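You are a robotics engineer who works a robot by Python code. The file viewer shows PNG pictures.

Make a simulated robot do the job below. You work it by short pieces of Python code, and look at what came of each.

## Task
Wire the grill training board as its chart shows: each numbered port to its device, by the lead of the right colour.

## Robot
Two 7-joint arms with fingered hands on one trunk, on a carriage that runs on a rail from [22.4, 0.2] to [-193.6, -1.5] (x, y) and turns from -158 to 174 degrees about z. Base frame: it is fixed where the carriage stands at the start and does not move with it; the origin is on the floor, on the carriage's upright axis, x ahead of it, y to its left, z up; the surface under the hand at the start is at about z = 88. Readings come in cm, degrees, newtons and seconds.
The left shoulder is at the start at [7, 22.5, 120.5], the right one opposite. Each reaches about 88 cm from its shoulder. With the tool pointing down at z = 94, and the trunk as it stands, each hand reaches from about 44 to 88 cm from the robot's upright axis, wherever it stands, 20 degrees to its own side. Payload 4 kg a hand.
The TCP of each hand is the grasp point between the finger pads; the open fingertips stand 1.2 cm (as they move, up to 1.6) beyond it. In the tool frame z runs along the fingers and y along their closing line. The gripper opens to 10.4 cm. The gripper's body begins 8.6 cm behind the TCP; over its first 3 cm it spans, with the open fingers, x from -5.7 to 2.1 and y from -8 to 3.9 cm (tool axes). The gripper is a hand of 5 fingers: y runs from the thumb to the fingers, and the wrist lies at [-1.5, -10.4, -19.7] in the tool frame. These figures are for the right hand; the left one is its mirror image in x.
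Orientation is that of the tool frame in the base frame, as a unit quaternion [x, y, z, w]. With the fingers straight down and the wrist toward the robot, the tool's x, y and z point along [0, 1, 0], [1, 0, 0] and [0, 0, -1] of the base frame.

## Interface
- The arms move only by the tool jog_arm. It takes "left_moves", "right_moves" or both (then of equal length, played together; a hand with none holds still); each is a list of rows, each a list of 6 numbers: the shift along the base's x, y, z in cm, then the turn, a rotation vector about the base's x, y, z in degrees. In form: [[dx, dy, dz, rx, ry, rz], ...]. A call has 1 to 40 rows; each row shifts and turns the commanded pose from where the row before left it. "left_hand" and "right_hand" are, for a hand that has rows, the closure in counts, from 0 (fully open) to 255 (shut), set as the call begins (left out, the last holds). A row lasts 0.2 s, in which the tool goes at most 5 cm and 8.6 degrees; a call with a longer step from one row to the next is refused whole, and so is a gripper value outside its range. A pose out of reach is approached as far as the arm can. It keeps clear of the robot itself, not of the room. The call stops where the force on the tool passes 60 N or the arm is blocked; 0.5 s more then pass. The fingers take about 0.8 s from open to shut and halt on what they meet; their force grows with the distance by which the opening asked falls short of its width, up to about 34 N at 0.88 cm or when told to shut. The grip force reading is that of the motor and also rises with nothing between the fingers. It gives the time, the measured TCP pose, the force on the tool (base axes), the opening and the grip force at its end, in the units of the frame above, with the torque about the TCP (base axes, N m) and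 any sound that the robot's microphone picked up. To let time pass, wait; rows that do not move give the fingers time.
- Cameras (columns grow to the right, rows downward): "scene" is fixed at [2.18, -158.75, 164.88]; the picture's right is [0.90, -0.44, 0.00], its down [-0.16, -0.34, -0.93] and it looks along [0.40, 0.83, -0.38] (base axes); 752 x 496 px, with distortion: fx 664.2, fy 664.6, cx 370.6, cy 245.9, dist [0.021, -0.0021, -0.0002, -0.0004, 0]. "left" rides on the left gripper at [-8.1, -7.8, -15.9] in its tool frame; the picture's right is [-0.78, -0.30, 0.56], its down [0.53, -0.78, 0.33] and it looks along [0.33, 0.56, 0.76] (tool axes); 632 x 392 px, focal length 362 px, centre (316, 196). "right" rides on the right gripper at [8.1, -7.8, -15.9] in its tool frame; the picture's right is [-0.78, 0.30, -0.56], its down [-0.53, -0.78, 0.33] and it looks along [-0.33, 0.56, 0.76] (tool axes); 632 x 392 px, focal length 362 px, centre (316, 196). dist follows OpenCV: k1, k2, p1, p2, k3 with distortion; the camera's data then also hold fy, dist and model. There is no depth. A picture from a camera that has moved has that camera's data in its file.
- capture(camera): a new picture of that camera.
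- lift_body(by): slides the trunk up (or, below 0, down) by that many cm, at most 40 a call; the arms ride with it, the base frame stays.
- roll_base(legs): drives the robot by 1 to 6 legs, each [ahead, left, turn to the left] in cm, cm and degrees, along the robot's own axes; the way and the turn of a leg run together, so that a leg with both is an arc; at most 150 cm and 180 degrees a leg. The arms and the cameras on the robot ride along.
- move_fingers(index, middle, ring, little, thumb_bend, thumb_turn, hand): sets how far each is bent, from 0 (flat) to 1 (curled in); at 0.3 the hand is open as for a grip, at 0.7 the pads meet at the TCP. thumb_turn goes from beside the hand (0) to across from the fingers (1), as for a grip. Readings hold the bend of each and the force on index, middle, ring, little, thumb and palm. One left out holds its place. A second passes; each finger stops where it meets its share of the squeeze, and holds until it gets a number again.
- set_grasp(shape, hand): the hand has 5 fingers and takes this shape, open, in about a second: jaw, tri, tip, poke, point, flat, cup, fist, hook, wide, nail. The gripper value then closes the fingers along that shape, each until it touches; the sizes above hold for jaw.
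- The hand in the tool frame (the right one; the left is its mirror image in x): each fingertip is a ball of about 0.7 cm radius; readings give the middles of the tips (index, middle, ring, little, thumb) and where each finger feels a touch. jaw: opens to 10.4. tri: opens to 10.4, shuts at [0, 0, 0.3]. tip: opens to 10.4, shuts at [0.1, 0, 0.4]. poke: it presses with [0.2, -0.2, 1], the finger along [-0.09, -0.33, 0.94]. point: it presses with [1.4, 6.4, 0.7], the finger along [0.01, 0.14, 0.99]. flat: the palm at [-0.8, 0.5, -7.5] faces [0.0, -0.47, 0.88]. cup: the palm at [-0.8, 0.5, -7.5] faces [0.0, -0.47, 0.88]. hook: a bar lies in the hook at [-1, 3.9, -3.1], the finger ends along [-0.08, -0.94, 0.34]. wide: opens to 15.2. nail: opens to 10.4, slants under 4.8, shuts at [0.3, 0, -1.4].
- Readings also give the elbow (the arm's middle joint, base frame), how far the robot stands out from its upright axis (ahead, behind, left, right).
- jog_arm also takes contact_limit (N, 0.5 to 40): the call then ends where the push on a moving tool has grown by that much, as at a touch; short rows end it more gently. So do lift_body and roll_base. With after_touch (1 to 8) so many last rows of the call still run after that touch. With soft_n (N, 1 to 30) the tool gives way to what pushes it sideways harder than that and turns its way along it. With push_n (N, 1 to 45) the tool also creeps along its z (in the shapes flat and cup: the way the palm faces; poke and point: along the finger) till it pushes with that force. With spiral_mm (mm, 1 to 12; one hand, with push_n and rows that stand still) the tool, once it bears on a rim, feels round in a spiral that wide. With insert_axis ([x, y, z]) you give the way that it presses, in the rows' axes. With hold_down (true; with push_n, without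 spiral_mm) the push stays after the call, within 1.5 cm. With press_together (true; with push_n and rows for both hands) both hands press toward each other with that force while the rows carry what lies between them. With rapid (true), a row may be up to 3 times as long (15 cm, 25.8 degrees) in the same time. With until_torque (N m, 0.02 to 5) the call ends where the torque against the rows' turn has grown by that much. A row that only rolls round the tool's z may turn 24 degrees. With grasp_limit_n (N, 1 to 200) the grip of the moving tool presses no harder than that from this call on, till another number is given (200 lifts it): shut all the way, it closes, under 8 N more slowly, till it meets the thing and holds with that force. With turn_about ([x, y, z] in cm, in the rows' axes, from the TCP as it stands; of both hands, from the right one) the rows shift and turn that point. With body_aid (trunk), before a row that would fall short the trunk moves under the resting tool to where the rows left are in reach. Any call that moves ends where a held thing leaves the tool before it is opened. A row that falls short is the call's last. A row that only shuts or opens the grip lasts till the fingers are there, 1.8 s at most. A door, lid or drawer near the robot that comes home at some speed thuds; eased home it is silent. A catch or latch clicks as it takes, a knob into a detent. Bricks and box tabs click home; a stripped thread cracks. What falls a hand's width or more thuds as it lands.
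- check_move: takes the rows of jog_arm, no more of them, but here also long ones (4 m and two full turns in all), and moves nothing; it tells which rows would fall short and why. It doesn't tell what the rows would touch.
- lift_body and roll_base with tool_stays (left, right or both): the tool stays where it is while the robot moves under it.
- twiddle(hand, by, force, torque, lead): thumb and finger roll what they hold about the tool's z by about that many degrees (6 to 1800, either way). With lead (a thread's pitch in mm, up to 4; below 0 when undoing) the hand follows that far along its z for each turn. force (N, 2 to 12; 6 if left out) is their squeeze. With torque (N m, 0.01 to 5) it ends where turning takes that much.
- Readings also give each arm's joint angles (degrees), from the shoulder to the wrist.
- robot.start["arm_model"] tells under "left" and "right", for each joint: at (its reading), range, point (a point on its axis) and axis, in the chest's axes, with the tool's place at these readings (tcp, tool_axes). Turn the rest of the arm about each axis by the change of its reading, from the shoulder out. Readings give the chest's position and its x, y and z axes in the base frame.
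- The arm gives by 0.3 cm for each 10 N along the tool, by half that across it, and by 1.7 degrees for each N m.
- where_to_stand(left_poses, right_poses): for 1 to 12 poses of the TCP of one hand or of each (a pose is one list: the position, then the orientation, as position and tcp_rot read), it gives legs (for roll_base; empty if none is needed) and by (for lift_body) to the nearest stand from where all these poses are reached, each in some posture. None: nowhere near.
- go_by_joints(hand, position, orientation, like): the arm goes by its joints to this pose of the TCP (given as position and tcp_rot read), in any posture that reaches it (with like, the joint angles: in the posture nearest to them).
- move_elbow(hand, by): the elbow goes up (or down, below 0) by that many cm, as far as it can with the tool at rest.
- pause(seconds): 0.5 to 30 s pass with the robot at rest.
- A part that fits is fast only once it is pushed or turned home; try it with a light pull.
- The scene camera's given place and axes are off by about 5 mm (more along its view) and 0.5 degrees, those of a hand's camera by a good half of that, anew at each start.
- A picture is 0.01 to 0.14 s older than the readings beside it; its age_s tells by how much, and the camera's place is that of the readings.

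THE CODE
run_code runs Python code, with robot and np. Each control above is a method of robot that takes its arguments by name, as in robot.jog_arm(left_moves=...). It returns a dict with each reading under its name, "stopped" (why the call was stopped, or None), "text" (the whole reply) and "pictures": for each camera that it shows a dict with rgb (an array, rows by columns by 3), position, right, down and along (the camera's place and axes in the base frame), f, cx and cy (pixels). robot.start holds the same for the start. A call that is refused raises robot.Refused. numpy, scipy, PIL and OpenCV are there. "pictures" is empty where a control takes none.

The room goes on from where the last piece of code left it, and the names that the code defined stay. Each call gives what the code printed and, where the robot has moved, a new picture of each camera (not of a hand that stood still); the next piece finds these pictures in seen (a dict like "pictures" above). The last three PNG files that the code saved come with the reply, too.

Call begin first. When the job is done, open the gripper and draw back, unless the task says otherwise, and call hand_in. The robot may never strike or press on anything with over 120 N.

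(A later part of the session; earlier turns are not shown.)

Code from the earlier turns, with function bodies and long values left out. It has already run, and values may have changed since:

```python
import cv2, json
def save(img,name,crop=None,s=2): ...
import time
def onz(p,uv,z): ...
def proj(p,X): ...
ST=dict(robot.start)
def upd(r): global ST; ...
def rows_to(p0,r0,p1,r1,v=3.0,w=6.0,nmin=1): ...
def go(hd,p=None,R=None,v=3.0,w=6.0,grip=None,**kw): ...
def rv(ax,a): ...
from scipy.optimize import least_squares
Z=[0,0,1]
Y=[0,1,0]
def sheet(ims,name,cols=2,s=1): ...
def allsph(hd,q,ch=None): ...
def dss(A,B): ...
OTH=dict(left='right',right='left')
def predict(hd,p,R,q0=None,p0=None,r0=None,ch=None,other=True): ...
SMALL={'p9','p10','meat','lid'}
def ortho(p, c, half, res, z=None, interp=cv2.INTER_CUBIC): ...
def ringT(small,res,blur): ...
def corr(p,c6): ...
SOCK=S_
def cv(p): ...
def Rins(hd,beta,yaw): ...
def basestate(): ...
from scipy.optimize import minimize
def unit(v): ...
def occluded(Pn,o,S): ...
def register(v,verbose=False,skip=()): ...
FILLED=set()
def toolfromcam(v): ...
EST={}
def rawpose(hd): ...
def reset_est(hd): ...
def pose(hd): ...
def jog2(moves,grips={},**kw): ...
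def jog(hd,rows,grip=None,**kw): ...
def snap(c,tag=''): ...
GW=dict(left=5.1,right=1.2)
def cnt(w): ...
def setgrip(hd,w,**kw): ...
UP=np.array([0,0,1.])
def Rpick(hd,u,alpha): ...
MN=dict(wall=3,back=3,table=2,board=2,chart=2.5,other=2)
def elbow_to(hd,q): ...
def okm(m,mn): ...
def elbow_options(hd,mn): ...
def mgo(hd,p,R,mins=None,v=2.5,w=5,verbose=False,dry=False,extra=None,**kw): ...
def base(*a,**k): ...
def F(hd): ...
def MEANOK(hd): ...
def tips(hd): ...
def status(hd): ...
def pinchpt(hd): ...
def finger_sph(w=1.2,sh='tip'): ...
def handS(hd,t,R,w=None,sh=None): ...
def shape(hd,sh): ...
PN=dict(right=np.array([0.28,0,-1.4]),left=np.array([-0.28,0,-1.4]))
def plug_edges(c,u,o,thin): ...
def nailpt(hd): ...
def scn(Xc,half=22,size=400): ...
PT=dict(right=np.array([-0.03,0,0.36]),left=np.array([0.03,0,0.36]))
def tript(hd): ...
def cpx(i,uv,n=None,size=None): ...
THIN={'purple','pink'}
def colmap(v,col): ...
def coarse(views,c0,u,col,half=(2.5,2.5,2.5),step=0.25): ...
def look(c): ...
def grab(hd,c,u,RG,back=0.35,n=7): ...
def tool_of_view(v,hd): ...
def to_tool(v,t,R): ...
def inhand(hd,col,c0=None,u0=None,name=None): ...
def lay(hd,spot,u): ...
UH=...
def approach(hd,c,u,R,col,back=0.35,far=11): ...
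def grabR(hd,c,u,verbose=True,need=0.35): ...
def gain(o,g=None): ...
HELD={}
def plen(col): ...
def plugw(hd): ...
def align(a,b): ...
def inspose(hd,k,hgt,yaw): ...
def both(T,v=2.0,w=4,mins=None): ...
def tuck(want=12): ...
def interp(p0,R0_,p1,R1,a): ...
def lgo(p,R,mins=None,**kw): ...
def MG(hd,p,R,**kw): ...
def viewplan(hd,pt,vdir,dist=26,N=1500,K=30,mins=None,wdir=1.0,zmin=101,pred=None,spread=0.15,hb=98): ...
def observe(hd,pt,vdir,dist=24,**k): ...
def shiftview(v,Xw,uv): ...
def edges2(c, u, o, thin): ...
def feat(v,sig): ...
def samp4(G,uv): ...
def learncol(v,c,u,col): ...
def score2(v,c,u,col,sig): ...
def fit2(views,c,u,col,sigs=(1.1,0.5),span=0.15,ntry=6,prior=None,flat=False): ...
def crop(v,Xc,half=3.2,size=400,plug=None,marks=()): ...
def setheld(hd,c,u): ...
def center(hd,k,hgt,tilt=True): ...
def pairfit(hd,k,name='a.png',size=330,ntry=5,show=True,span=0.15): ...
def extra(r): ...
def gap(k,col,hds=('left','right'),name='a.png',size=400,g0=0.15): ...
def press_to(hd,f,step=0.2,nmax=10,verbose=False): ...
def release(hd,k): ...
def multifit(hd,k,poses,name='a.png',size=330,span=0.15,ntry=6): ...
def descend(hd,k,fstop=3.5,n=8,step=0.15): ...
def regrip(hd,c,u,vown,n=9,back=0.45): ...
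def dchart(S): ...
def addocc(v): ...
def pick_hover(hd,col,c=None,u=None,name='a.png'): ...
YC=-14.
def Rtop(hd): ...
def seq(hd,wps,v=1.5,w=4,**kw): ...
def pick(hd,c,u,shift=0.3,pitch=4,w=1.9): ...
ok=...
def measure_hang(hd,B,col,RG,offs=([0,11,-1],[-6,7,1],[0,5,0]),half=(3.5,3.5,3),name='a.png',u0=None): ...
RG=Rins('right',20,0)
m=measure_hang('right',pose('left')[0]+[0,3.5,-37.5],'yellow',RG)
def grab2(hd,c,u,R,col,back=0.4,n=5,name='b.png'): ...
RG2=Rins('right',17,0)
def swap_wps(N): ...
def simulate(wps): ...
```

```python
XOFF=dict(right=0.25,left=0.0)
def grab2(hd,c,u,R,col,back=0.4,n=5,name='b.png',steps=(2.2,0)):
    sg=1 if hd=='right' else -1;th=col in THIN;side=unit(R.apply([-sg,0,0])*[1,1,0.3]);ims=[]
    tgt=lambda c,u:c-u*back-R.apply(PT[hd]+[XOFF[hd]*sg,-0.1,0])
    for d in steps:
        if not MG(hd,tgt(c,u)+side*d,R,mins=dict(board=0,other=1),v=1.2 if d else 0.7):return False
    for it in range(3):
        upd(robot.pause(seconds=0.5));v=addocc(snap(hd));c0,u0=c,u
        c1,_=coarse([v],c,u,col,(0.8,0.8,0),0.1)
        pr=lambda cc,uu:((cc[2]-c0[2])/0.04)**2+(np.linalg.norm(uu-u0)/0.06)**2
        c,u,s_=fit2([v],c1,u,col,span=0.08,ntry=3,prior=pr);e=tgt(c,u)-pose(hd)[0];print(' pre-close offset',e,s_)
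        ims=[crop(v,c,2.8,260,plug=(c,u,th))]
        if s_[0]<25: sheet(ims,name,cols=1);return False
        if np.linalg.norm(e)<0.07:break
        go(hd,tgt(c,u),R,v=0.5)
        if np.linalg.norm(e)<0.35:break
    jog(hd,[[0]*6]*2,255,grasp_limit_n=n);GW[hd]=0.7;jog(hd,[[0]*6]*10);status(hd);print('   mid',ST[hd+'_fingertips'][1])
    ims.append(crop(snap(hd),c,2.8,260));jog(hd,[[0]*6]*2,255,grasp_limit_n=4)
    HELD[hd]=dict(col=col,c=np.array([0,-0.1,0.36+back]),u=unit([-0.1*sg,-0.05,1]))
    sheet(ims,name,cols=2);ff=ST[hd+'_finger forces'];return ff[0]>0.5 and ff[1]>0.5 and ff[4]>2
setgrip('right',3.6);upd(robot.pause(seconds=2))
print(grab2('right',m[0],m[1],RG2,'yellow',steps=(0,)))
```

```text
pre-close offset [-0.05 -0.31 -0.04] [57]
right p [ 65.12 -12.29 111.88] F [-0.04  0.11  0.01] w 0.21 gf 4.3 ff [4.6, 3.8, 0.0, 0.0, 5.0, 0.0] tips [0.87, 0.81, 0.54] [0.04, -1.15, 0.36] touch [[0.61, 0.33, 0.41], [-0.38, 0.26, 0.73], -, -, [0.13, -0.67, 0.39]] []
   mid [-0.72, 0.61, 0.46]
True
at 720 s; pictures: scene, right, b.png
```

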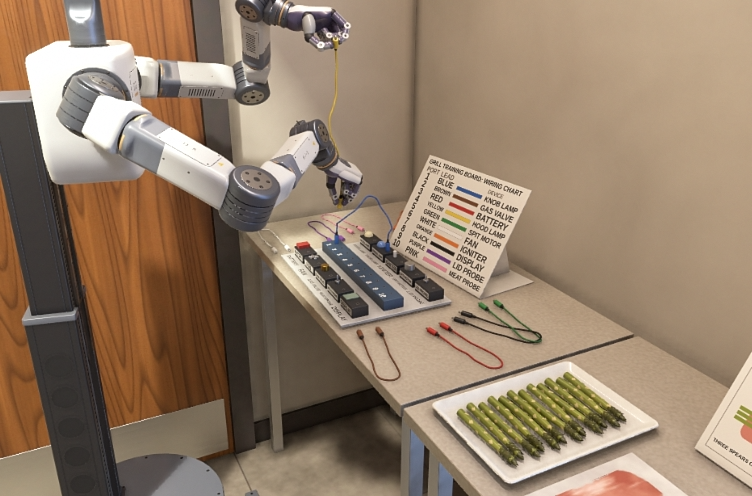

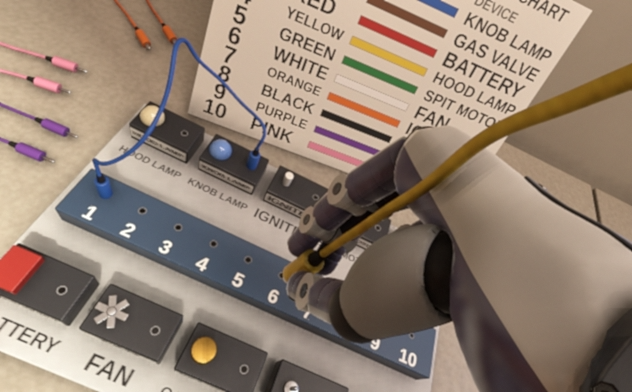

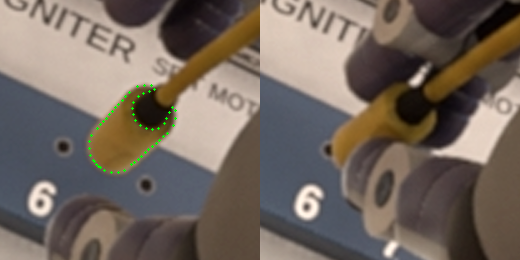

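```python
def swap_wps(N,yc=None,dx=0,dz=0):
    s=1 if N=='right' else -1;T=OTH[N];yc=(YC if N=='right' else YC-9) if yc is None else yc;y=lambda d:yc+d*s;o=np.array([dx,0,dz])
    return [{N:(o+[60,y(-18),133],Rins(N,5,25)),T:(o+[68,y(1),116],Rins(T,17,0))},
            {N:(o+[60,y(-18),117],Rins(N,-45,45)),T:(o+[69,y(3),128],Rins(T,15,0))},
            {N:(o+[62,y(-5),113.5],Rins(N,-55,45)),T:(o+[64.5,y(-2),143],Rins(T,12,0))}]
tuck(14);simulate(swap_wps('left'))
```

```text
left [  75.   29.  -51.  115.   58. -102.   57.] {'wall': 7.3, 'back': 50.5, 'table': 38.4, 'board': 33.8, 'chart': 44.4, 'err': 0.0}
  right [ 63.  38. -63.  92.  59. -61.  43.] {'wall': 53.3, 'back': 44.8, 'table': 22.2, 'board': 13.9, 'chart': 31.2, 'err': 0.0}
  hands [np.float64(10.1), np.float64(5.2), np.float64(5.3), np.float64(10.6)]
  left [  75.   21.  -92.  118.   19. -104.   41.] {'wall': 7.8, 'back': 51.6, 'table': 26.3, 'board': 18.0, 'chart': 37.0, 'err': 0.0}
  right [ 76.  37. -59.  90.  67. -73.  39.] {'wall': 62.4, 'back': 43.8, 'table': 28.3, 'board': 20.0, 'chart': 32.9, 'err': 0.0}
  hands [np.float64(9.0), np.float64(10.9), np.float64(13.8), np.float64(15.8)]
  left [  73.   -4.  -99.   87.   14. -101.   38.] {'wall': 16.9, 'back': 52.5, 'table': 22.8, 'board': 14.5, 'chart': 35.1, 'err': 0.0}
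  right [ 92.  31. -56.  92.  73. -91.  48.] {'wall': 57.6, 'back': 44.7, 'table': 40.3, 'board': 32.0, 'chart': 38.6, 'err': 0.0}
  hands [np.float64(12.9), np.float64(12.6), np.float64(14.7), np.float64(17.7)]
at 720 s; pictures: none, as the robot has not moved
```

```python
def both(T,v=1.5,w=4,mins=None,**kw):
    mn=dict(MN);mn.update(mins or {});qs={}
    for hd,(p,R) in T.items():
        q,m=predict(hd,np.array(p,float),R,other=False)
        if hd=='left' and m['wall']<mn['wall']+1: tuck(16);q,m=predict(hd,np.array(p,float),R,other=False)
        qs[hd]=q
        if not okm(m,mn): print('NOT MOVED',hd,m,q);return False
    n=max(len(rows_to(*pose(hd),*T[hd],v,w)) for hd in T)
    q0={hd:np.array(ST[hd+'_joint angles']) for hd in T}
    d=min(dss(*[allsph(hd,q0[hd]+(qs[hd]-q0[hd])*a) for hd in T]) for a in (0.25,.5,.75,1))
    if d<mn['other']:print('NOT MOVED: hands too near',d);return False
    rows={hd:rows_to(*pose(hd),*T[hd],v,w,nmin=n) for hd in T}
    c=robot.check_move(**{hd+'_moves':r for hd,r in rows.items()})['text']
    if not c.startswith('every'):print('NOT MOVED',c[:300]);return False
    return not jog2(rows,**kw)['stopped']
ims=[];ims2=[]
for W in swap_wps('left'):
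    ok=both(W);status('left');status('right');ims.append(scn([62,-18,126],24,400));ims2.append(cv2.resize(snap('right')['rgb'],(400,248)))
    if not ok:break
save(np.vstack([np.hstack(ims),np.hstack(ims2)]),'a.png',None,1)
```

```text
left p [ 59.94  -4.89 132.89] F [ 0.2 -0.3 -0.4] w 0.7 gf 5.2 ff [4.4, 0.1, 0.1, 0.1, 4.1, 0.0] tips [-0.36, 0.86, -1.38] [-0.33, -1.27, -1.49] touch [[-0.11, 0.39, -1.14], -, -, -, [-0.35, -0.77, -1.31]] []
right p [ 68.06 -24.06 115.99] F [ 0.3 -0.4 -0.4] w 0.19 gf 3.9 ff [4.2, 2.9, 0.0, 0.0, 4.7, 0.1] tips [0.86, 0.83, 0.45] [0.0, -1.27, 0.31] touch [[0.56, 0.4, 0.37], [-0.42, 0.35, 0.7], -, -, [0.15, -0.81, 0.47]] []
left p [ 59.82  -4.99 117.05] F [0.1 0.  0.5] w 0.58 gf 5.0 ff [4.8, 0.1, 0.0, 0.0, 4.6, 0.0] tips [-0.48, 0.85, -1.23] [-0.33, -1.27, -1.49] touch [[-0.24, 0.41, -1.05], -, -, -, [-0.29, -0.78, -1.22]] []
right p [ 69.02 -26.02 128.  ] F [0.9 0.4 0.1] w 0.19 gf 4.3 ff [4.2, 2.7, 0.1, 0.0, 4.7, 0.0] tips [0.86, 0.83, 0.45] [0.0, -1.27, 0.31] touch [[0.56, 0.41, 0.42], [-0.41, 0.29, 0.71], -, -, [0.08, -0.6, 0.34]] []
left p [ 62.02 -18.   113.64] F [0.3 0.  0. ] w 0.55 gf 5.2 ff [4.6, 0.1, 0.1, 0.0, 4.6, 0.0] tips [-0.35, 0.77, -1.47] [-0.35, -1.38, -1.46] touch [[-0.27, 0.26, -1.15], -, -, -, [-0.24, -0.79, -1.22]] []
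right p [ 64.54 -21.06 143.01] F [ 0.4  0.6 -0.6] w 0.19 gf 4.0 ff [4.2, 2.9, 0.0, 0.1, 4.6, 0.1] tips [0.86, 0.83, 0.45] [0.0, -1.27, 0.31] touch [[0.63, 0.39, 0.41], [-0.42, 0.29, 0.64], -, -, [0.05, -0.69, 0.44]] []
at 729 s; pictures: scene, right, left, a.png
```

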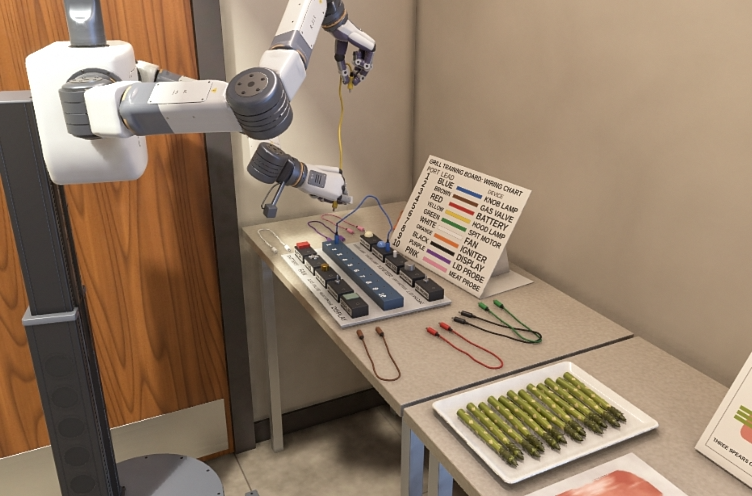

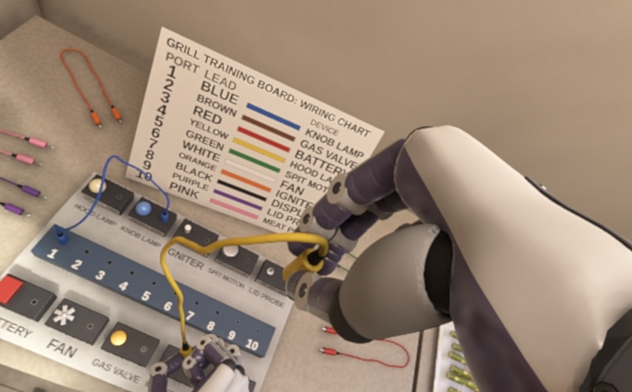

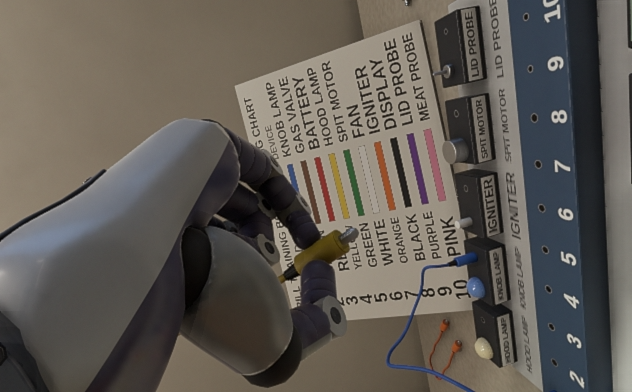

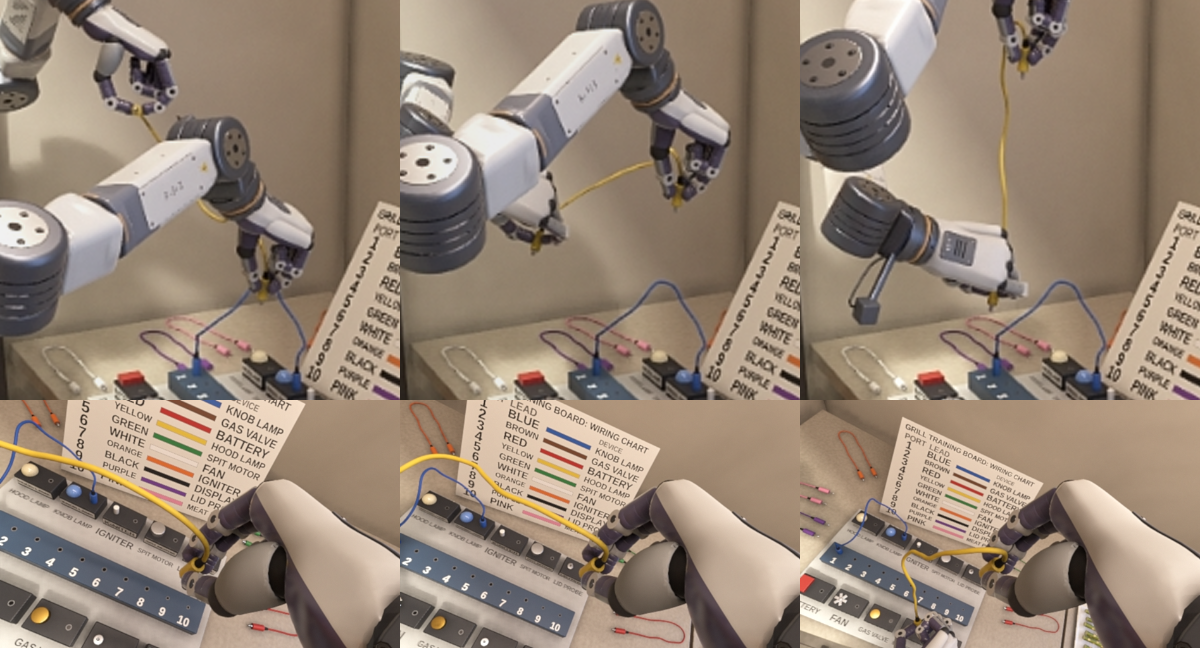

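```python
def let_go(N):
    s=1 if N=='right' else -1;T=OTH[N];A=nailpt(N);t,R=pose(N);uA=R.apply([s,0,0])
    setgrip(N,3.6);jog(N,[[0]*6]*2);d=-R.apply([0,0,1.]);jog(N,[np.r_[d*1.0,0,0,0]]*5,contact_limit=4)
    pT,RT=pose(T);mv=np.array([3,9*s,0.]);ok=MG(T,pT+mv,RT,v=1.5)
    ok=ok and MG(N,A+mv+[-5,-15*s,0],Rins(N,20,5),v=2,w=6)
    shape(N,'tri');setgrip(N,3.6);upd(robot.pause(seconds=2));status(T)
    return (A+mv,uA) if ok else None
a=let_go('left')
m=measure_hang('left',a[0],'yellow',Rins('left',20,0),u0=unit(a[1]*0.6-UP*0.4))
```

```text
right p [ 67.6  -30.06 142.95] F [ 0.1  -0.07 -0.31] w 0.09 gf 3.0 ff [2.8, 1.5, 0.1, 0.0, 3.1, 0.0] tips [0.92, 0.83, 0.48] [0.0, -1.3, 0.39] touch [[0.61, 0.34, 0.44], [-0.37, 0.22, 0.8], -, -, [0.12, -0.61, 0.33]] []
hang yellow coarse 2.44 -> [ 66.35 -25.02 110.69] [-0.1  -0.05 -0.99] [60, 54, 58] from upper [ -1.25   5.04 -32.26]
at 749 s; pictures: scene, right, left, a.png
```

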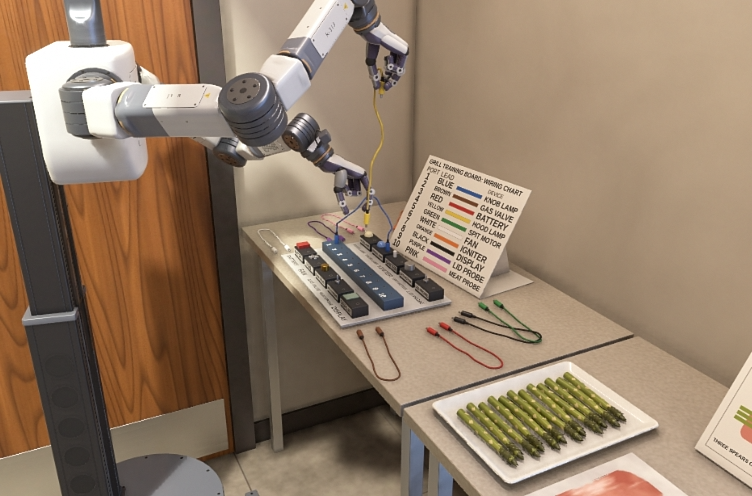

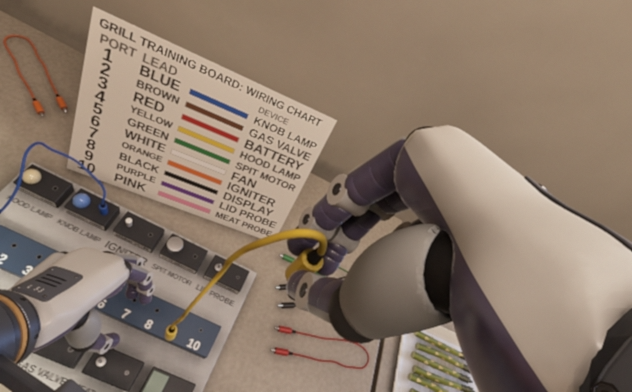

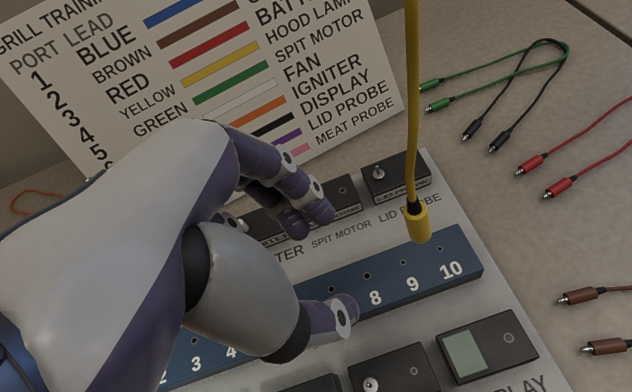

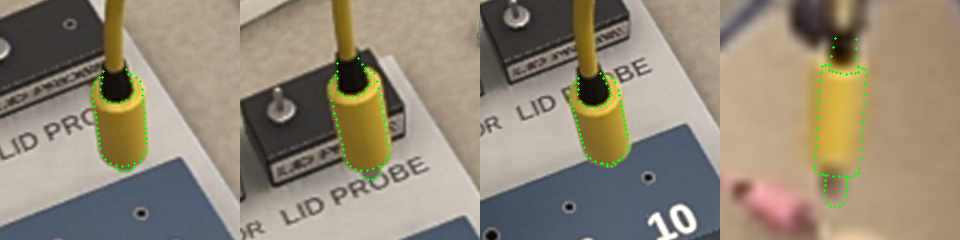

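```python
def Rfor(hd,u,phi=17,yaw=0):
    Rn=Rins(hd,phi,yaw);return align(-UP,unit(u))*Rn
XOFF['left']=0.1
ok=grab2('left',m[0],m[1],Rfor('left',m[1]),'yellow');print(ok)
def face(yc=-20,x=66,z=116,beta=52,first=None):
    W={'left':([x,yc+8,z],Rins('left',beta,0)),'right':([x,yc-8,z],Rins('right',beta,0))}
    up=max(OTH,key=lambda h_:pose(h_)[0][2]);lo=OTH[up];s=1 if up=='right' else -1
    if pose(up)[0][2]>z+12:
        if not both({up:([x,yc-11*s,z+16],Rins(up,25,0)),lo:([x,yc+8*s,z-1],Rins(lo,25,0))}):return False
    return both(W)
def inhand2(name='a.png'):
    upd(robot.pause(seconds=1));V={hd:look(hd) for hd in OTH};ims=[];res={}
    for hd in OTH:
        if hd not in HELD:continue
        H=HELD[hd];t,R=toolfromcam(V[hd]);vs=[to_tool(V[hd],t,R),to_tool(V[OTH[hd]],t,R)]
        c,u,s_=fit2(vs,H['c'],H['u'],H['col'],span=0.2,ntry=8);H['c'],H['u']=c,u;H['zc']=c[2];H['u0']=u;H['fitted']=True;res[hd]=s_
        print('in hand',hd,c,u,s_,'reg',[v.get('nreg') for v in vs]);ims+=[crop(v,c+u*0.5,2.8,300,plug=(c,u,H['col'] in THIN)) for v in vs]
    sheet(ims,name,cols=len(ims));return res
if ok:
    ok=face();print(ok);status('left');status('right');inhand2()
```

```text
pre-close offset [-0.   -0.05  0.02] [55]
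left p [ 66.51 -24.81 111.37] F [0.13 0.24 0.11] w 0.29 gf 5.7 ff [4.8, 0.9, 0.1, 0.0, 4.8, 0.1] tips [-0.87, 0.89, 0.36] [0.05, -1.25, 0.29] touch [[-0.61, 0.51, 0.47], [0.23, 0.21, 0.65], -, -, [-0.18, -0.63, 0.26]] []
   mid [0.92, 0.5, 0.35]
True
True
left p [ 66.02 -12.   116.  ] F [-0.5  0.2 -0.2] w 0.37 gf 4.3 ff [3.4, 1.0, 0.0, 0.1, 3.6, 0.0] tips [-0.76, 0.95, 0.44] [-0.01, -1.37, 0.24] touch [[-0.57, 0.42, 0.35], [0.34, 0.17, 0.71], -, -, [-0.04, -0.74, 0.34]] []
right p [ 65.9  -28.04 116.05] F [-0.2  0.2  0.2] w 0.19 gf 2.3 ff [3.1, 1.4, 0.1, 0.0, 3.4, 0.0] tips [0.92, 0.83, 0.48] [-0.05, -1.22, 0.21] touch [[0.6, 0.44, 0.4], [-0.34, 0.27, 0.53], -, -, [0.11, -0.52, 0.46]] []
in hand left [-0.02 -0.02  0.55] [0.27 0.02 0.96] [29, 61] reg [2, 6]
in hand right [ 0.18 -0.07  0.97] [-0.14 -0.05  0.99] [42, 41] reg [6, 2]
at 763 s; pictures: scene, right, left, b.png, a.png
```

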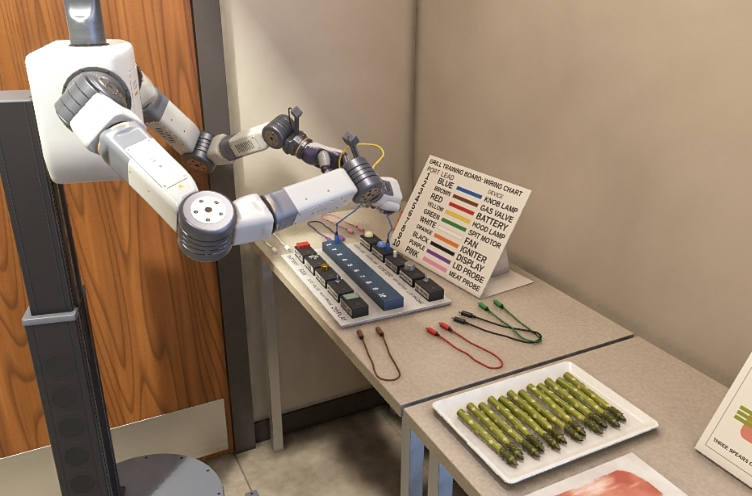

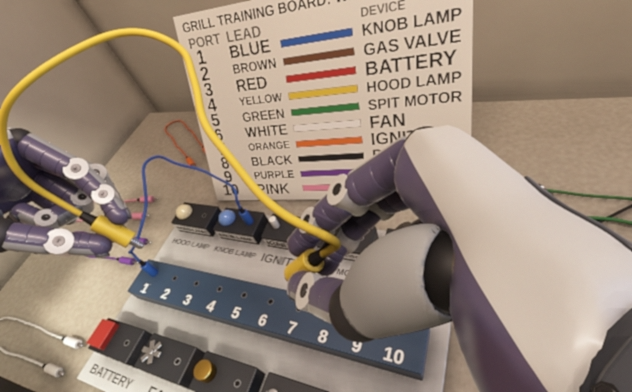

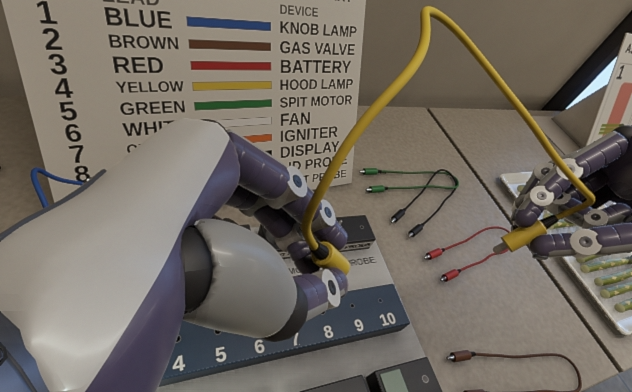

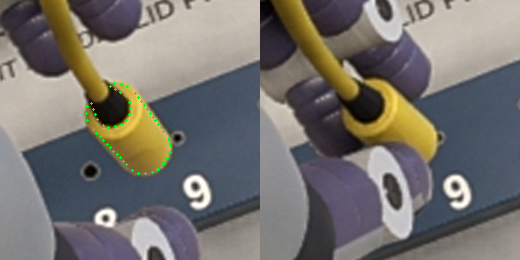

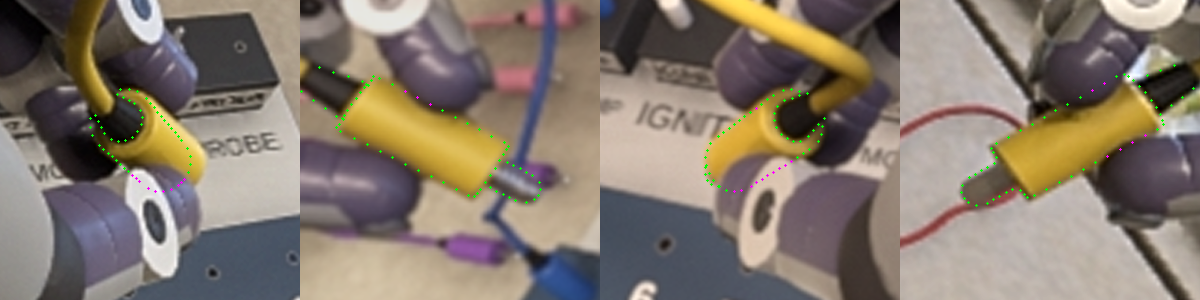

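```python
def groove(hd):
    ft=np.array(ST[hd+'_fingertips']);Q=ft[[0,1,4],:2]
    r=least_squares(lambda x:np.r_[(np.linalg.norm(Q-x[:2],axis=1)-x[2]),(x[2]-1.07)*0.5],[0,-0.15,1.07]);return r.x[:2]
def hprior(hd,zc,sz,u0=None,su=0.15,g=None):
    g=groove(hd) if g is None else g
    def f(c,u):
        at=c+u*(0.38-c[2])/u[2];e=((c[2]-zc)/sz)**2+((at[:2]-g)**2).sum()/0.15**2
        if u0 is not None:e+=((u-u0)**2).sum()/su**2
        return e
    return f
def fitjoint(vo,vx,c,u,col,prior,sn=0.15):
    def sh(x): q=dict(vx);d=vx['right']*x[0]+vx['down']*x[1];q['position']=vx['position']+d;return q
    for sig in(1.1,0.5):feat(vx,sig)
    c,u,_=fit2([vo],c,u,col,span=0.15,ntry=5,prior=prior);learncol(vx,c,u,col)
    G=np.arange(-0.6,0.61,0.06);e1=unit(np.cross(u,Y));e2=np.cross(u,e1)
    n0=max(((score2(sh([a,b]),c,u,col,1.1)-(a*a+b*b)/sn**2*0.5,a,b) for a in G for b in G))[1:]
    x=np.r_[np.zeros(5),n0];c0,u0=c,u;mk=lambda x:(c0+x[:3],unit(u0+(e1*x[3]+e2*x[4])*0.7))
    for sig,sp in((1.1,0.12),(1.1,0.06),(0.5,0.05),(0.5,0.03)):
        learncol(vo,*mk(x),col);q=sh(x[5:]);learncol(q,*mk(x),col);vx['bc']=q['bc']
        f=lambda x:-score2(vo,*mk(x),col,sig)-score2(sh(x[5:]),*mk(x),col,sig)+prior(*mk(x))+(x[5:]**2).sum()/sn**2
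        x=minimize(f,x,method='Nelder-Mead',options=dict(initial_simplex=np.vstack([x,x+np.eye(7)*sp]),xatol=0.004,fatol=0.02,maxfev=700)).x
    c,u=mk(x);vx2=sh(x[5:]);return c,u,[round(score2(v,c,u,col,0.5)) for v in(vo,vx2)],vx2,x[5:]
def inhand2(name='a.png'):
    upd(robot.pause(seconds=0.5));V={hd:addocc(snap(hd)) for hd in OTH};ims=[];res={}
    for hd in OTH:
        if hd not in HELD:continue
        H=HELD[hd];t,R=toolfromcam(V[hd]);vo,vx=to_tool(V[hd],t,R),to_tool(V[OTH[hd]],t,R);sg=1 if hd=='right' else -1
        zc=H.get('zgrab',0.76);un=unit([-0.15*sg,-0.03,1]);g=groove(hd)
        c,u,s_,vx,n=fitjoint(vo,vx,np.r_[g+un[:2]*0.4,zc],un,H['col'],hprior(hd,zc,0.12,un,0.25));H['c'],H['u']=c,u;H['zc']=c[2];H['u0']=u;H['fitted']=True;res[hd]=s_
        print('in hand',hd,c,u,s_,'shift',n,'groove',g);ims+=[crop(v,c+u*0.5,2.8,300,plug=(c,u,H['col'] in THIN)) for v in(vo,vx)]
    sheet(ims,name,cols=len(ims));return res
t0=time.time();inhand2();print(time.time()-t0)
```

```text
in hand left [-0.16  0.04  0.71] [ 0.16 -0.01  0.99] [36, 50] shift [0.25 0.17] groove [-0.23 -0.02]
in hand right [ 0.23 -0.13  0.83] [-0.13 -0.06  0.99] [44, 43] shift [ 0.   -0.21] groove [ 0.16 -0.08]
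13.182203769683838
at 764 s; pictures: scene, a.png
```

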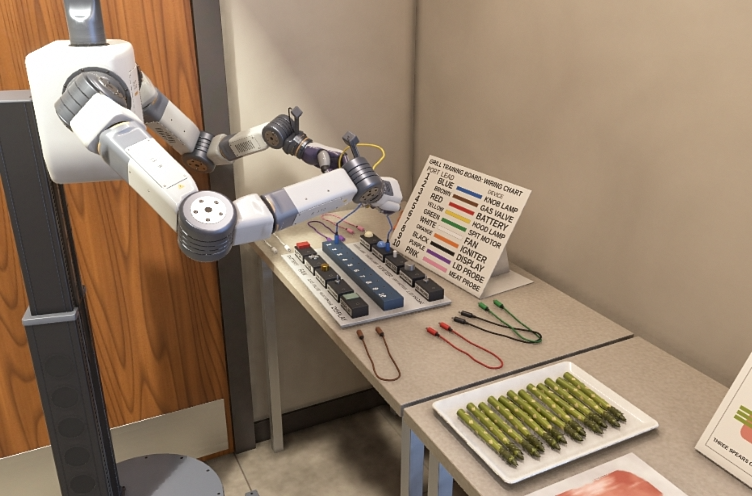

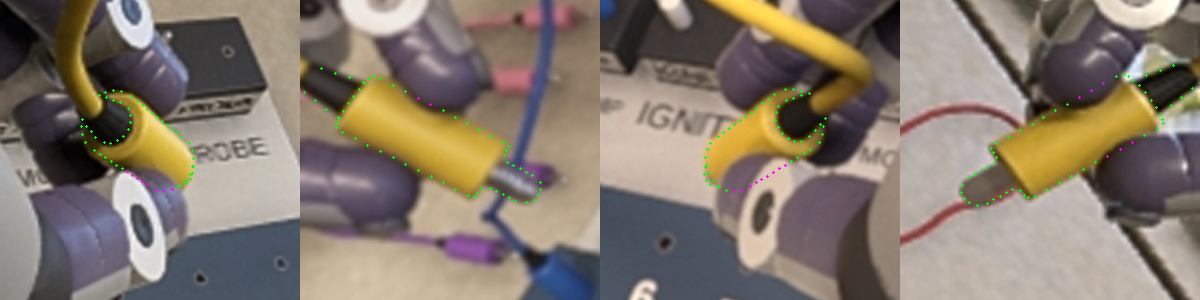

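```python
def findsock(p,k,half=1.3,res=0.02):
    c=SOCK[k];uv=proj(p,c)
    if (c-p['position'])@p['along']<3 or not(8<uv[0]<624 and 8<uv[1]<384):return None
    if 'occ' in p and occluded(np.array([c+[a,b,0] for a,b in((0,0),(.35,0),(-.35,0),(0,.35),(0,-.35))]),p['position'],p['occ']).sum()>1:return None
    o=ortho(p,c,half,res);g=o[...,0].astype(np.float32);d=np.linalg.norm(c-p['position'])
    m=cv2.matchTemplate(g,ringT(k in SMALL,res,0.7*d/362),cv2.TM_CCOEFF_NORMED);_,sc,_,(j,i)=cv2.minMaxLoc(m)
    n=m.shape[0]//2;Xw=c+[-(i-n)*res,-(j-n)*res,0]
    return proj(p,Xw),sc,Xw,o
def register(v,verbose=False,skip=()):
    v=cv(v)
    if 'occ' not in v and 'est' in v:addocc(v)
    ob={k:f for k in SOCK if k not in FILLED and k not in skip for f in [findsock(v,k,1.2)] if f and f[1]>0.68 and np.linalg.norm(f[2]-SOCK[k])<0.55}
    v['nreg']=0;v['socks']=[]
    if not ob:return v
    Xs=np.array([SOCK[k] for k in ob]);U=np.array([f[0] for f in ob.values()]);sg=np.repeat([0.15 if f[1]>0.8 else 0.3 for f in ob.values()],2)
    f=lambda x:np.r_[(np.atleast_2d(proj(corr(v,x),Xs))-U).ravel()/sg,x/[.12,.12,.12,.15,.15,.15]]
    s_=least_squares(f,np.zeros(6),loss='soft_l1');q=corr(v,s_.x)
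    if verbose:print('reg',list(ob),s_.x,'rms',round(float(np.sqrt(np.mean((f(s_.x)[:-6]*sg)**2))),2))
    q['nreg']=len(ob);q['socks']=list(ob);return q
def track(hd,k,name='a.png',size=330,other=True):
    H=HELD[hd];col=H['col'];vo=look(hd);t,R=toolfromcam(vo);t0=pose(hd)[0]
    if k in vo['socks'] or vo['nreg']>=3: EST[hd]=[t,R,0.0008]
    else: vo=addocc(snap(hd));t,R=toolfromcam(vo)
    vt=to_tool(vo,t,R);pr=hprior(hd,H['zc'],0.05,H['u0'],0.12)
    c,u,s_=fit2([vt],H['c'],H['u'],col,span=0.1,ntry=4,prior=pr);H['c'],H['u']=c,u
    cw,uw=plugw(hd);d=cw+uw*plen(col)-SOCK[k];ims=[crop(vo,cw+uw*1.2,3,size,plug=(cw,uw,col in THIN),marks=[SOCK[k]])]
    print('track',hd,k,'c',c,'u',u,s_,'socks',vo.get('socks'),'vis-est',t-t0,'tip-socket',d,'tilt',uw[:2])
    if other:
        vx=look(OTH[hd]);uv=proj(vx,cw)
        if 10<uv[0]<622 and 10<uv[1]<382: ims.append(crop(vx,cw+uw*1.2,3,size,plug=(cw,uw,col in THIN),marks=[SOCK[k]]))
    H['ims']=ims
    if name:sheet(ims,name,cols=len(ims))
    return d,uw,s_[0],k in vo.get('socks',[])
def to_socket(hd,k,yaw=0,ztop=113,wait=None,hgt=3.0):
    o=OTH[hd];s=1 if hd=='right' else -1;p,R=inspose(hd,k,hgt,yaw);ph=np.r_[p[:2],max(ztop,p[2])];W={hd:(ph,R)}
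    if o in HELD or wait is not None: W[o]=(SOCK[k]*[1,1,0]+(wait if wait is not None else [-4,19*s,ztop-1]),Rins(o,38,10))
    p0={h_:pose(h_) for h_ in W};n=int(np.ceil(max(np.linalg.norm(W[h_][0]-p0[h_][0]) for h_ in W)/14))
    for i in range(1,n+1):
        if not both({h_:interp(*p0[h_],*W[h_],i/n) for h_ in W},v=1.8):return False
    return MG(hd,p,R,mins=dict(board=-6),v=1.2,contact_limit=4)
print(base(14,-12,135,order='zx'),basestate())
print(to_socket('left','hood',10));status('left');status('right')
d,uw,s_,seen_=track('left','hood')
```

```text
True [ 13.93 -12.29 135.06]
True
left p [82.71  4.25 97.85] F [ 0.4 -0.1  0.4] w 0.34 gf 3.4 ff [3.7, 1.1, 0.0, 0.0, 3.9, 0.0] tips [-0.97, 0.98, 0.36] [0.02, -1.25, 0.27] touch [[-0.57, 0.53, 0.43], [0.32, 0.21, 0.46], -, -, [-0.07, -0.61, 0.32]] []
right p [ 78.75 -14.98 111.89] F [ 0.1 -0.2 -0.9] w 0.22 gf 3.3 ff [3.9, 2.5, 0.0, 0.0, 4.1, 0.0] tips [0.94, 0.84, 0.35] [-0.01, -1.27, 0.27] touch [[0.49, 0.39, 0.37], [-0.39, 0.28, 0.53], -, -, [0.02, -0.63, 0.36]] []
track left hood c [-0.15 -0.02  0.71] u [ 0.14 -0.01  0.99] [44] socks None vis-est [0. 0. 0.] tip-socket [-0.12 -0.09  2.99] tilt [-0.01 -0.02]
at 780 s; pictures: scene, right, left, a.png
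```

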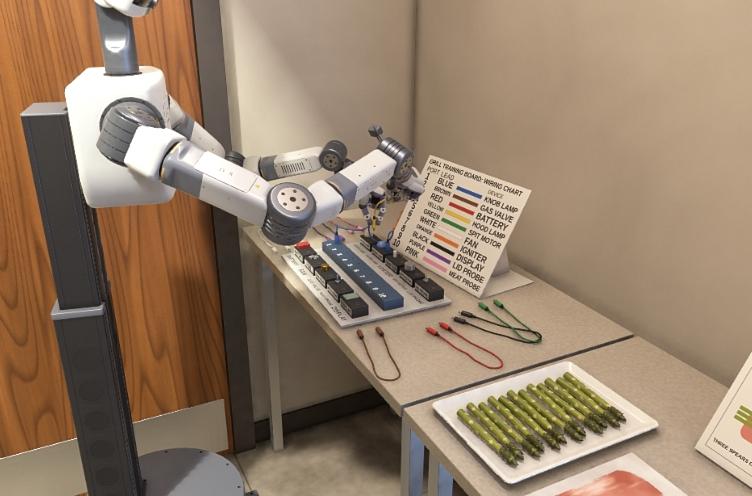

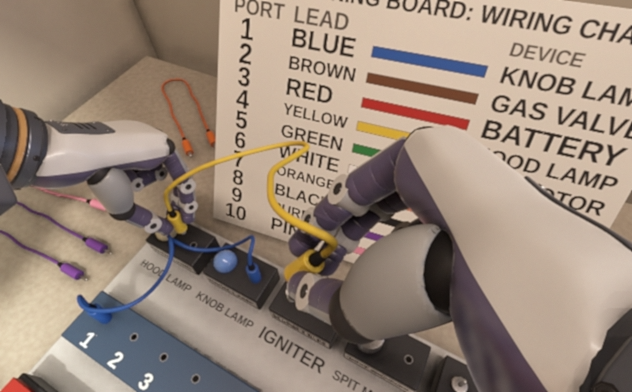

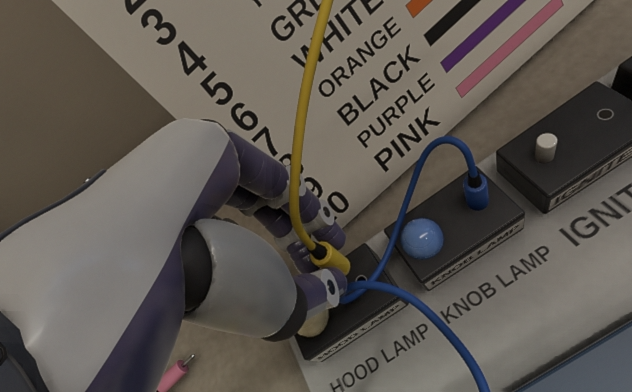

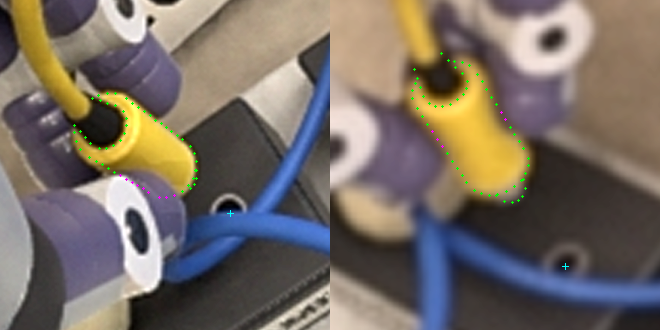

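```python
center('left','hood',1.5);status('left');d,uw,s_,seen_=track('left','hood',size=420)
```

```text
left p [82.79  4.22 96.4 ] F [ 0.25 -0.27  0.52] w 0.36 gf 4.0 ff [3.9, 1.1, 0.0, 0.0, 3.9, 0.0] tips [-0.97, 0.98, 0.36] [0.02, -1.25, 0.27] touch [[-0.53, 0.41, 0.42], [0.28, 0.25, 0.5], -, -, [-0.02, -0.54, 0.32]] []
track left hood c [-0.17 -0.    0.71] u [ 0.13 -0.01  0.99] [45] socks None vis-est [0. 0. 0.] tip-socket [ 0.01 -0.08  1.54] tilt [ 0.01 -0.01]
at 781 s; pictures: scene, left, a.png
```

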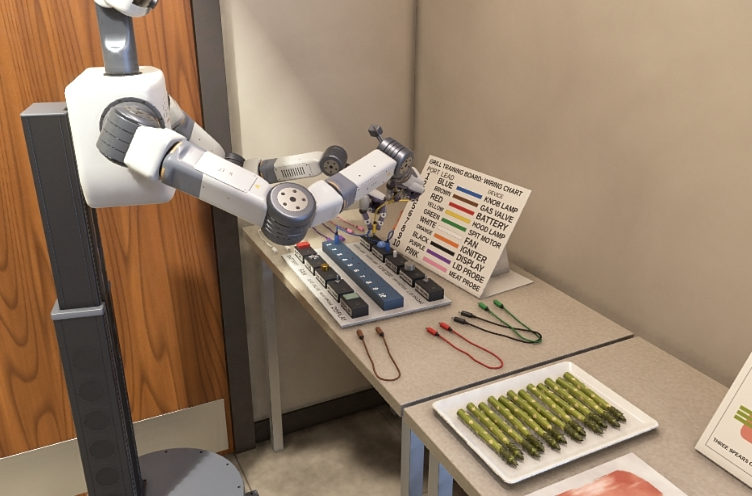

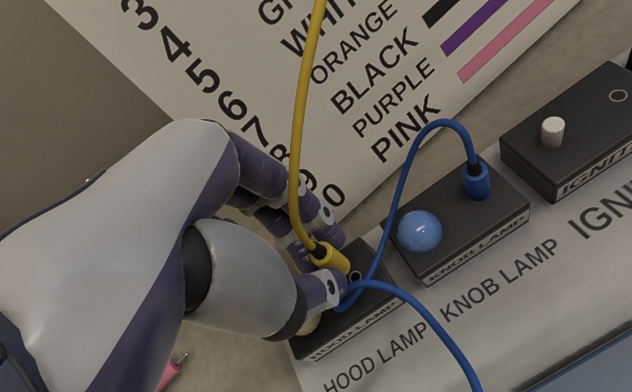

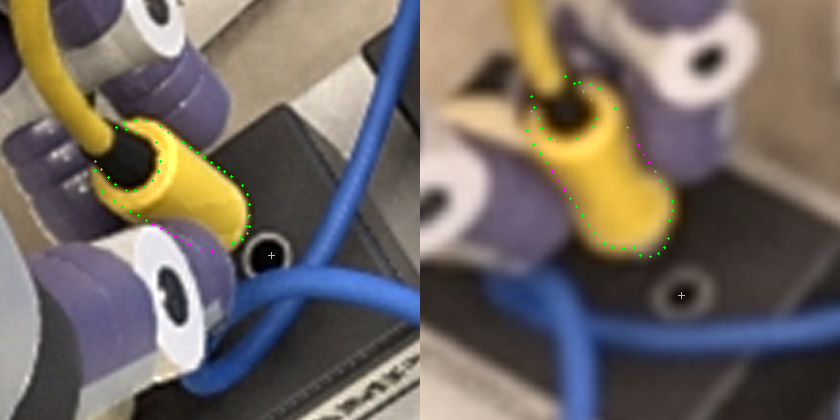

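```python
def manualsock(hd,k,uv,i=-2):
    v,px=cpx(i,uv);e=onz(v,px,SOCK[k][2])-SOCK[k];EST[hd][0]=EST[hd][0]-e;EST[hd][2]=0.0008;print('socket seen off by',e)
def depth(hd,k):
    c,u=plugw(hd);return (c+u*plen(HELD[hd]['col'])-SOCK[k])[2]
def push(hd,k,grip=9,fmax=16):
    center(hd,k,0.25);log=[];z0=depth(hd,k);cmd=0;firm=False;full=plen(HELD[hd]['col'])-1.3;res='?'
    for i in range(22):
        st=0.15 if F(hd)[2]<8 else 0.12
        r=jog(hd,[[0,0,-st,0,0,0]]+[[0]*6]*2);cmd+=st;f=F(hd);dz=z0-cmd;log.append('%.2f:%.1f(%.1f)'%(dz,f[2],np.hypot(f[0],f[1])))
        if any('snap' in e or 'click' in e for e in extra(r)): res='snap';break
        if r['stopped'] or extra(r): res='event %s'%extra(r);break
        if not firm and f[2]>2.2:
            if dz>-0.27: res='rim';break
            jog(hd,[[0]*6]*2,255,grasp_limit_n=grip);firm=True
        if f[2]>fmax: res='force';break
        if dz<-(full+0.95): res='slip';break
    print('push',hd,k,res,' '.join(log));status(hd);return res
def seat(hd,k):
    snd=[]
    for i in range(4):
        snd+=extra(jog(hd,[[0,0,-0.12,0,0,0]]+[[0]*6]*2))
        if F(hd)[2]>12.5:break
    print('seated at',F(hd),snd);col=HELD[hd]['col'];release(hd,k);return gap(k,col,name=None,size=300,g0=0.08)
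manualsock('left','hood',(266,256))
res=push('left','hood')
if res=='snap': g,ims=seat('left','hood');sheet(ims,'a.png',cols=len(ims))
```

```text
socket seen off by [0.04 0.07 0.  ]
push left hood slip 0.11:0.3(0.1) -0.04:0.0(0.3) -0.19:0.8(0.6) -0.34:1.6(0.5) -0.49:2.8(0.2) -0.64:3.5(0.8) -0.79:4.9(1.0) -0.94:5.1(0.5) -1.09:7.2(0.3) -1.24:7.4(0.5) -1.39:9.2(0.1) -1.51:9.9(0.9) -1.63:11.0(0.8) -1.75:11.6(1.5) -1.87:11.9(2.0) -1.99:12.8(1.9)
left p [82.84  4.24 93.54] F [-1.83  0.48 12.79] w 0.3 gf 8.6 ff [7.5, 2.7, 0.0, 0.0, 10.8, 0.0] tips [-0.98, 0.9, 0.58] [0.18, -0.96, 0.2] touch [[-0.71, 0.57, 0.41], [0.33, 0.03, 0.15], -, -, [0.0, -0.39, 0.27]] []
at 795 s; pictures: scene, left
```

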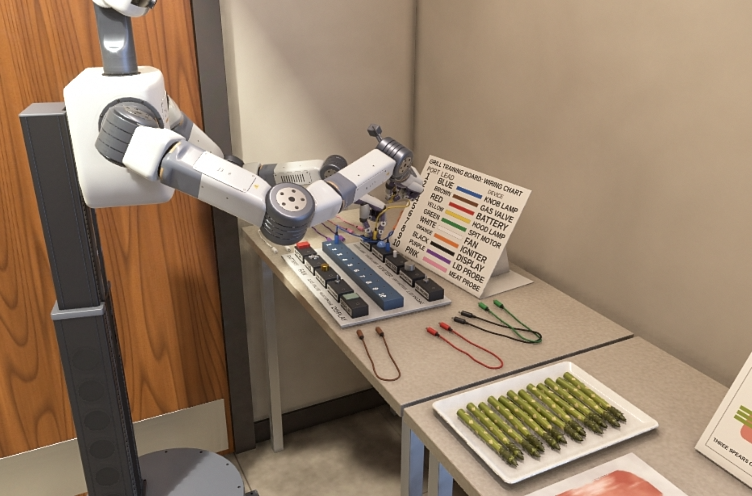

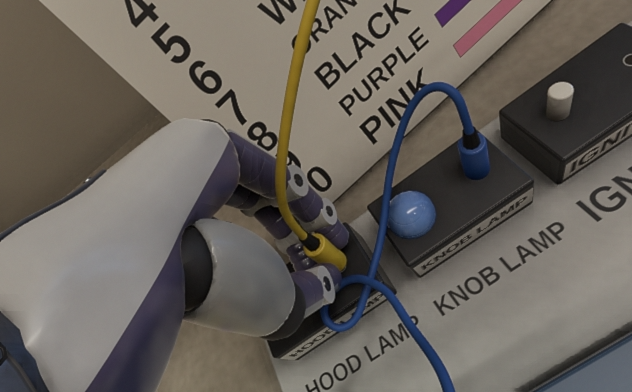

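```python
g,ims=gap('hood','yellow',g0=0.3,size=400)
vs=[look('left'),look('right')];c,u,s_=fit2(vs,SOCK['hood']+UP*(1.3+g),-UP,'yellow');print(c-SOCK['hood'],u,s_,[v['socks'] for v in vs]);t,R=pose('left');print(R.inv().apply(c-t))
```

```text
gap hood 0.54 per view [0.22 0.66] [16. 31.]
[ 0.15 -0.13  1.68] [-0.09 -0.01 -1.  ] [47, 51] [[], ['p2', 'p3', 'p4']]
[-0.33  0.12 -0.04]
at 795 s; pictures: a.png
```

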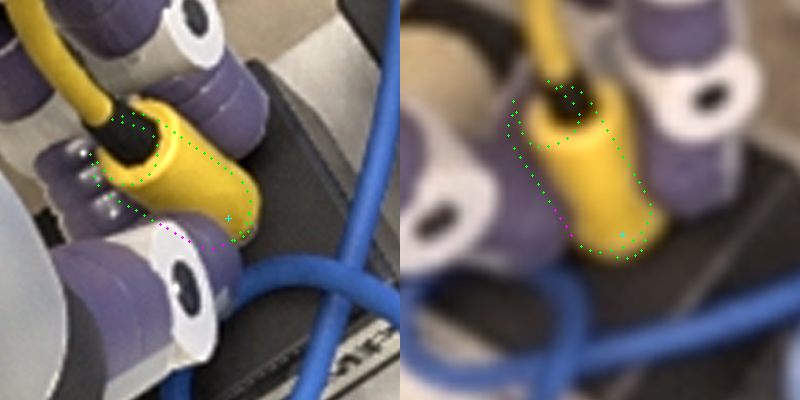

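```python
print(status('left'))
```

```text
left p [82.84  4.24 93.54] F [-1.83  0.48 12.79] w 0.3 gf 8.6 ff [7.5, 2.7, 0.0, 0.0, 10.8, 0.0] tips [-0.98, 0.9, 0.58] [0.18, -0.96, 0.2] touch [[-0.71, 0.57, 0.41], [0.33, 0.03, 0.15], -, -, [0.0, -0.39, 0.27]] []
None
at 795 s; pictures: none, as the robot has not moved
```

```python
print(press_to('left',0,0.25)); setgrip('left',2.6,grasp_limit_n=5); jog('left',[[0]*6]*3); status('left')
vs=[look('left'),look('right')]
c,u,sc=fit2(vs,SOCK['hood']+UP*1.65,-UP,'yellow'); print(c-SOCK['hood'],u,sc)
sheet([crop(v,SOCK['hood']+UP*1.5,3.5,450,plug=(c,u,False),marks=[SOCK['hood']]) for v in vs]+[crop(v,SOCK['hood']+UP*1.5,3.5,450) for v in vs],'a.png',cols=2)
```

```text
[]
left p [82.84  4.28 94.22] F [0.16 0.01 0.05] w 2.73 gf 0.0 ff [0.0, 0.0, 0.0, 0.1, 0.0, 0.0] tips [-0.92, 2.12, 0.36] [0.06, -2.22, 0.31] touch None []
[ 0.14 -0.04  1.93] [-0.06 -0.03 -1.  ] [48, 50]
at 799 s; pictures: scene, left, a.png
```

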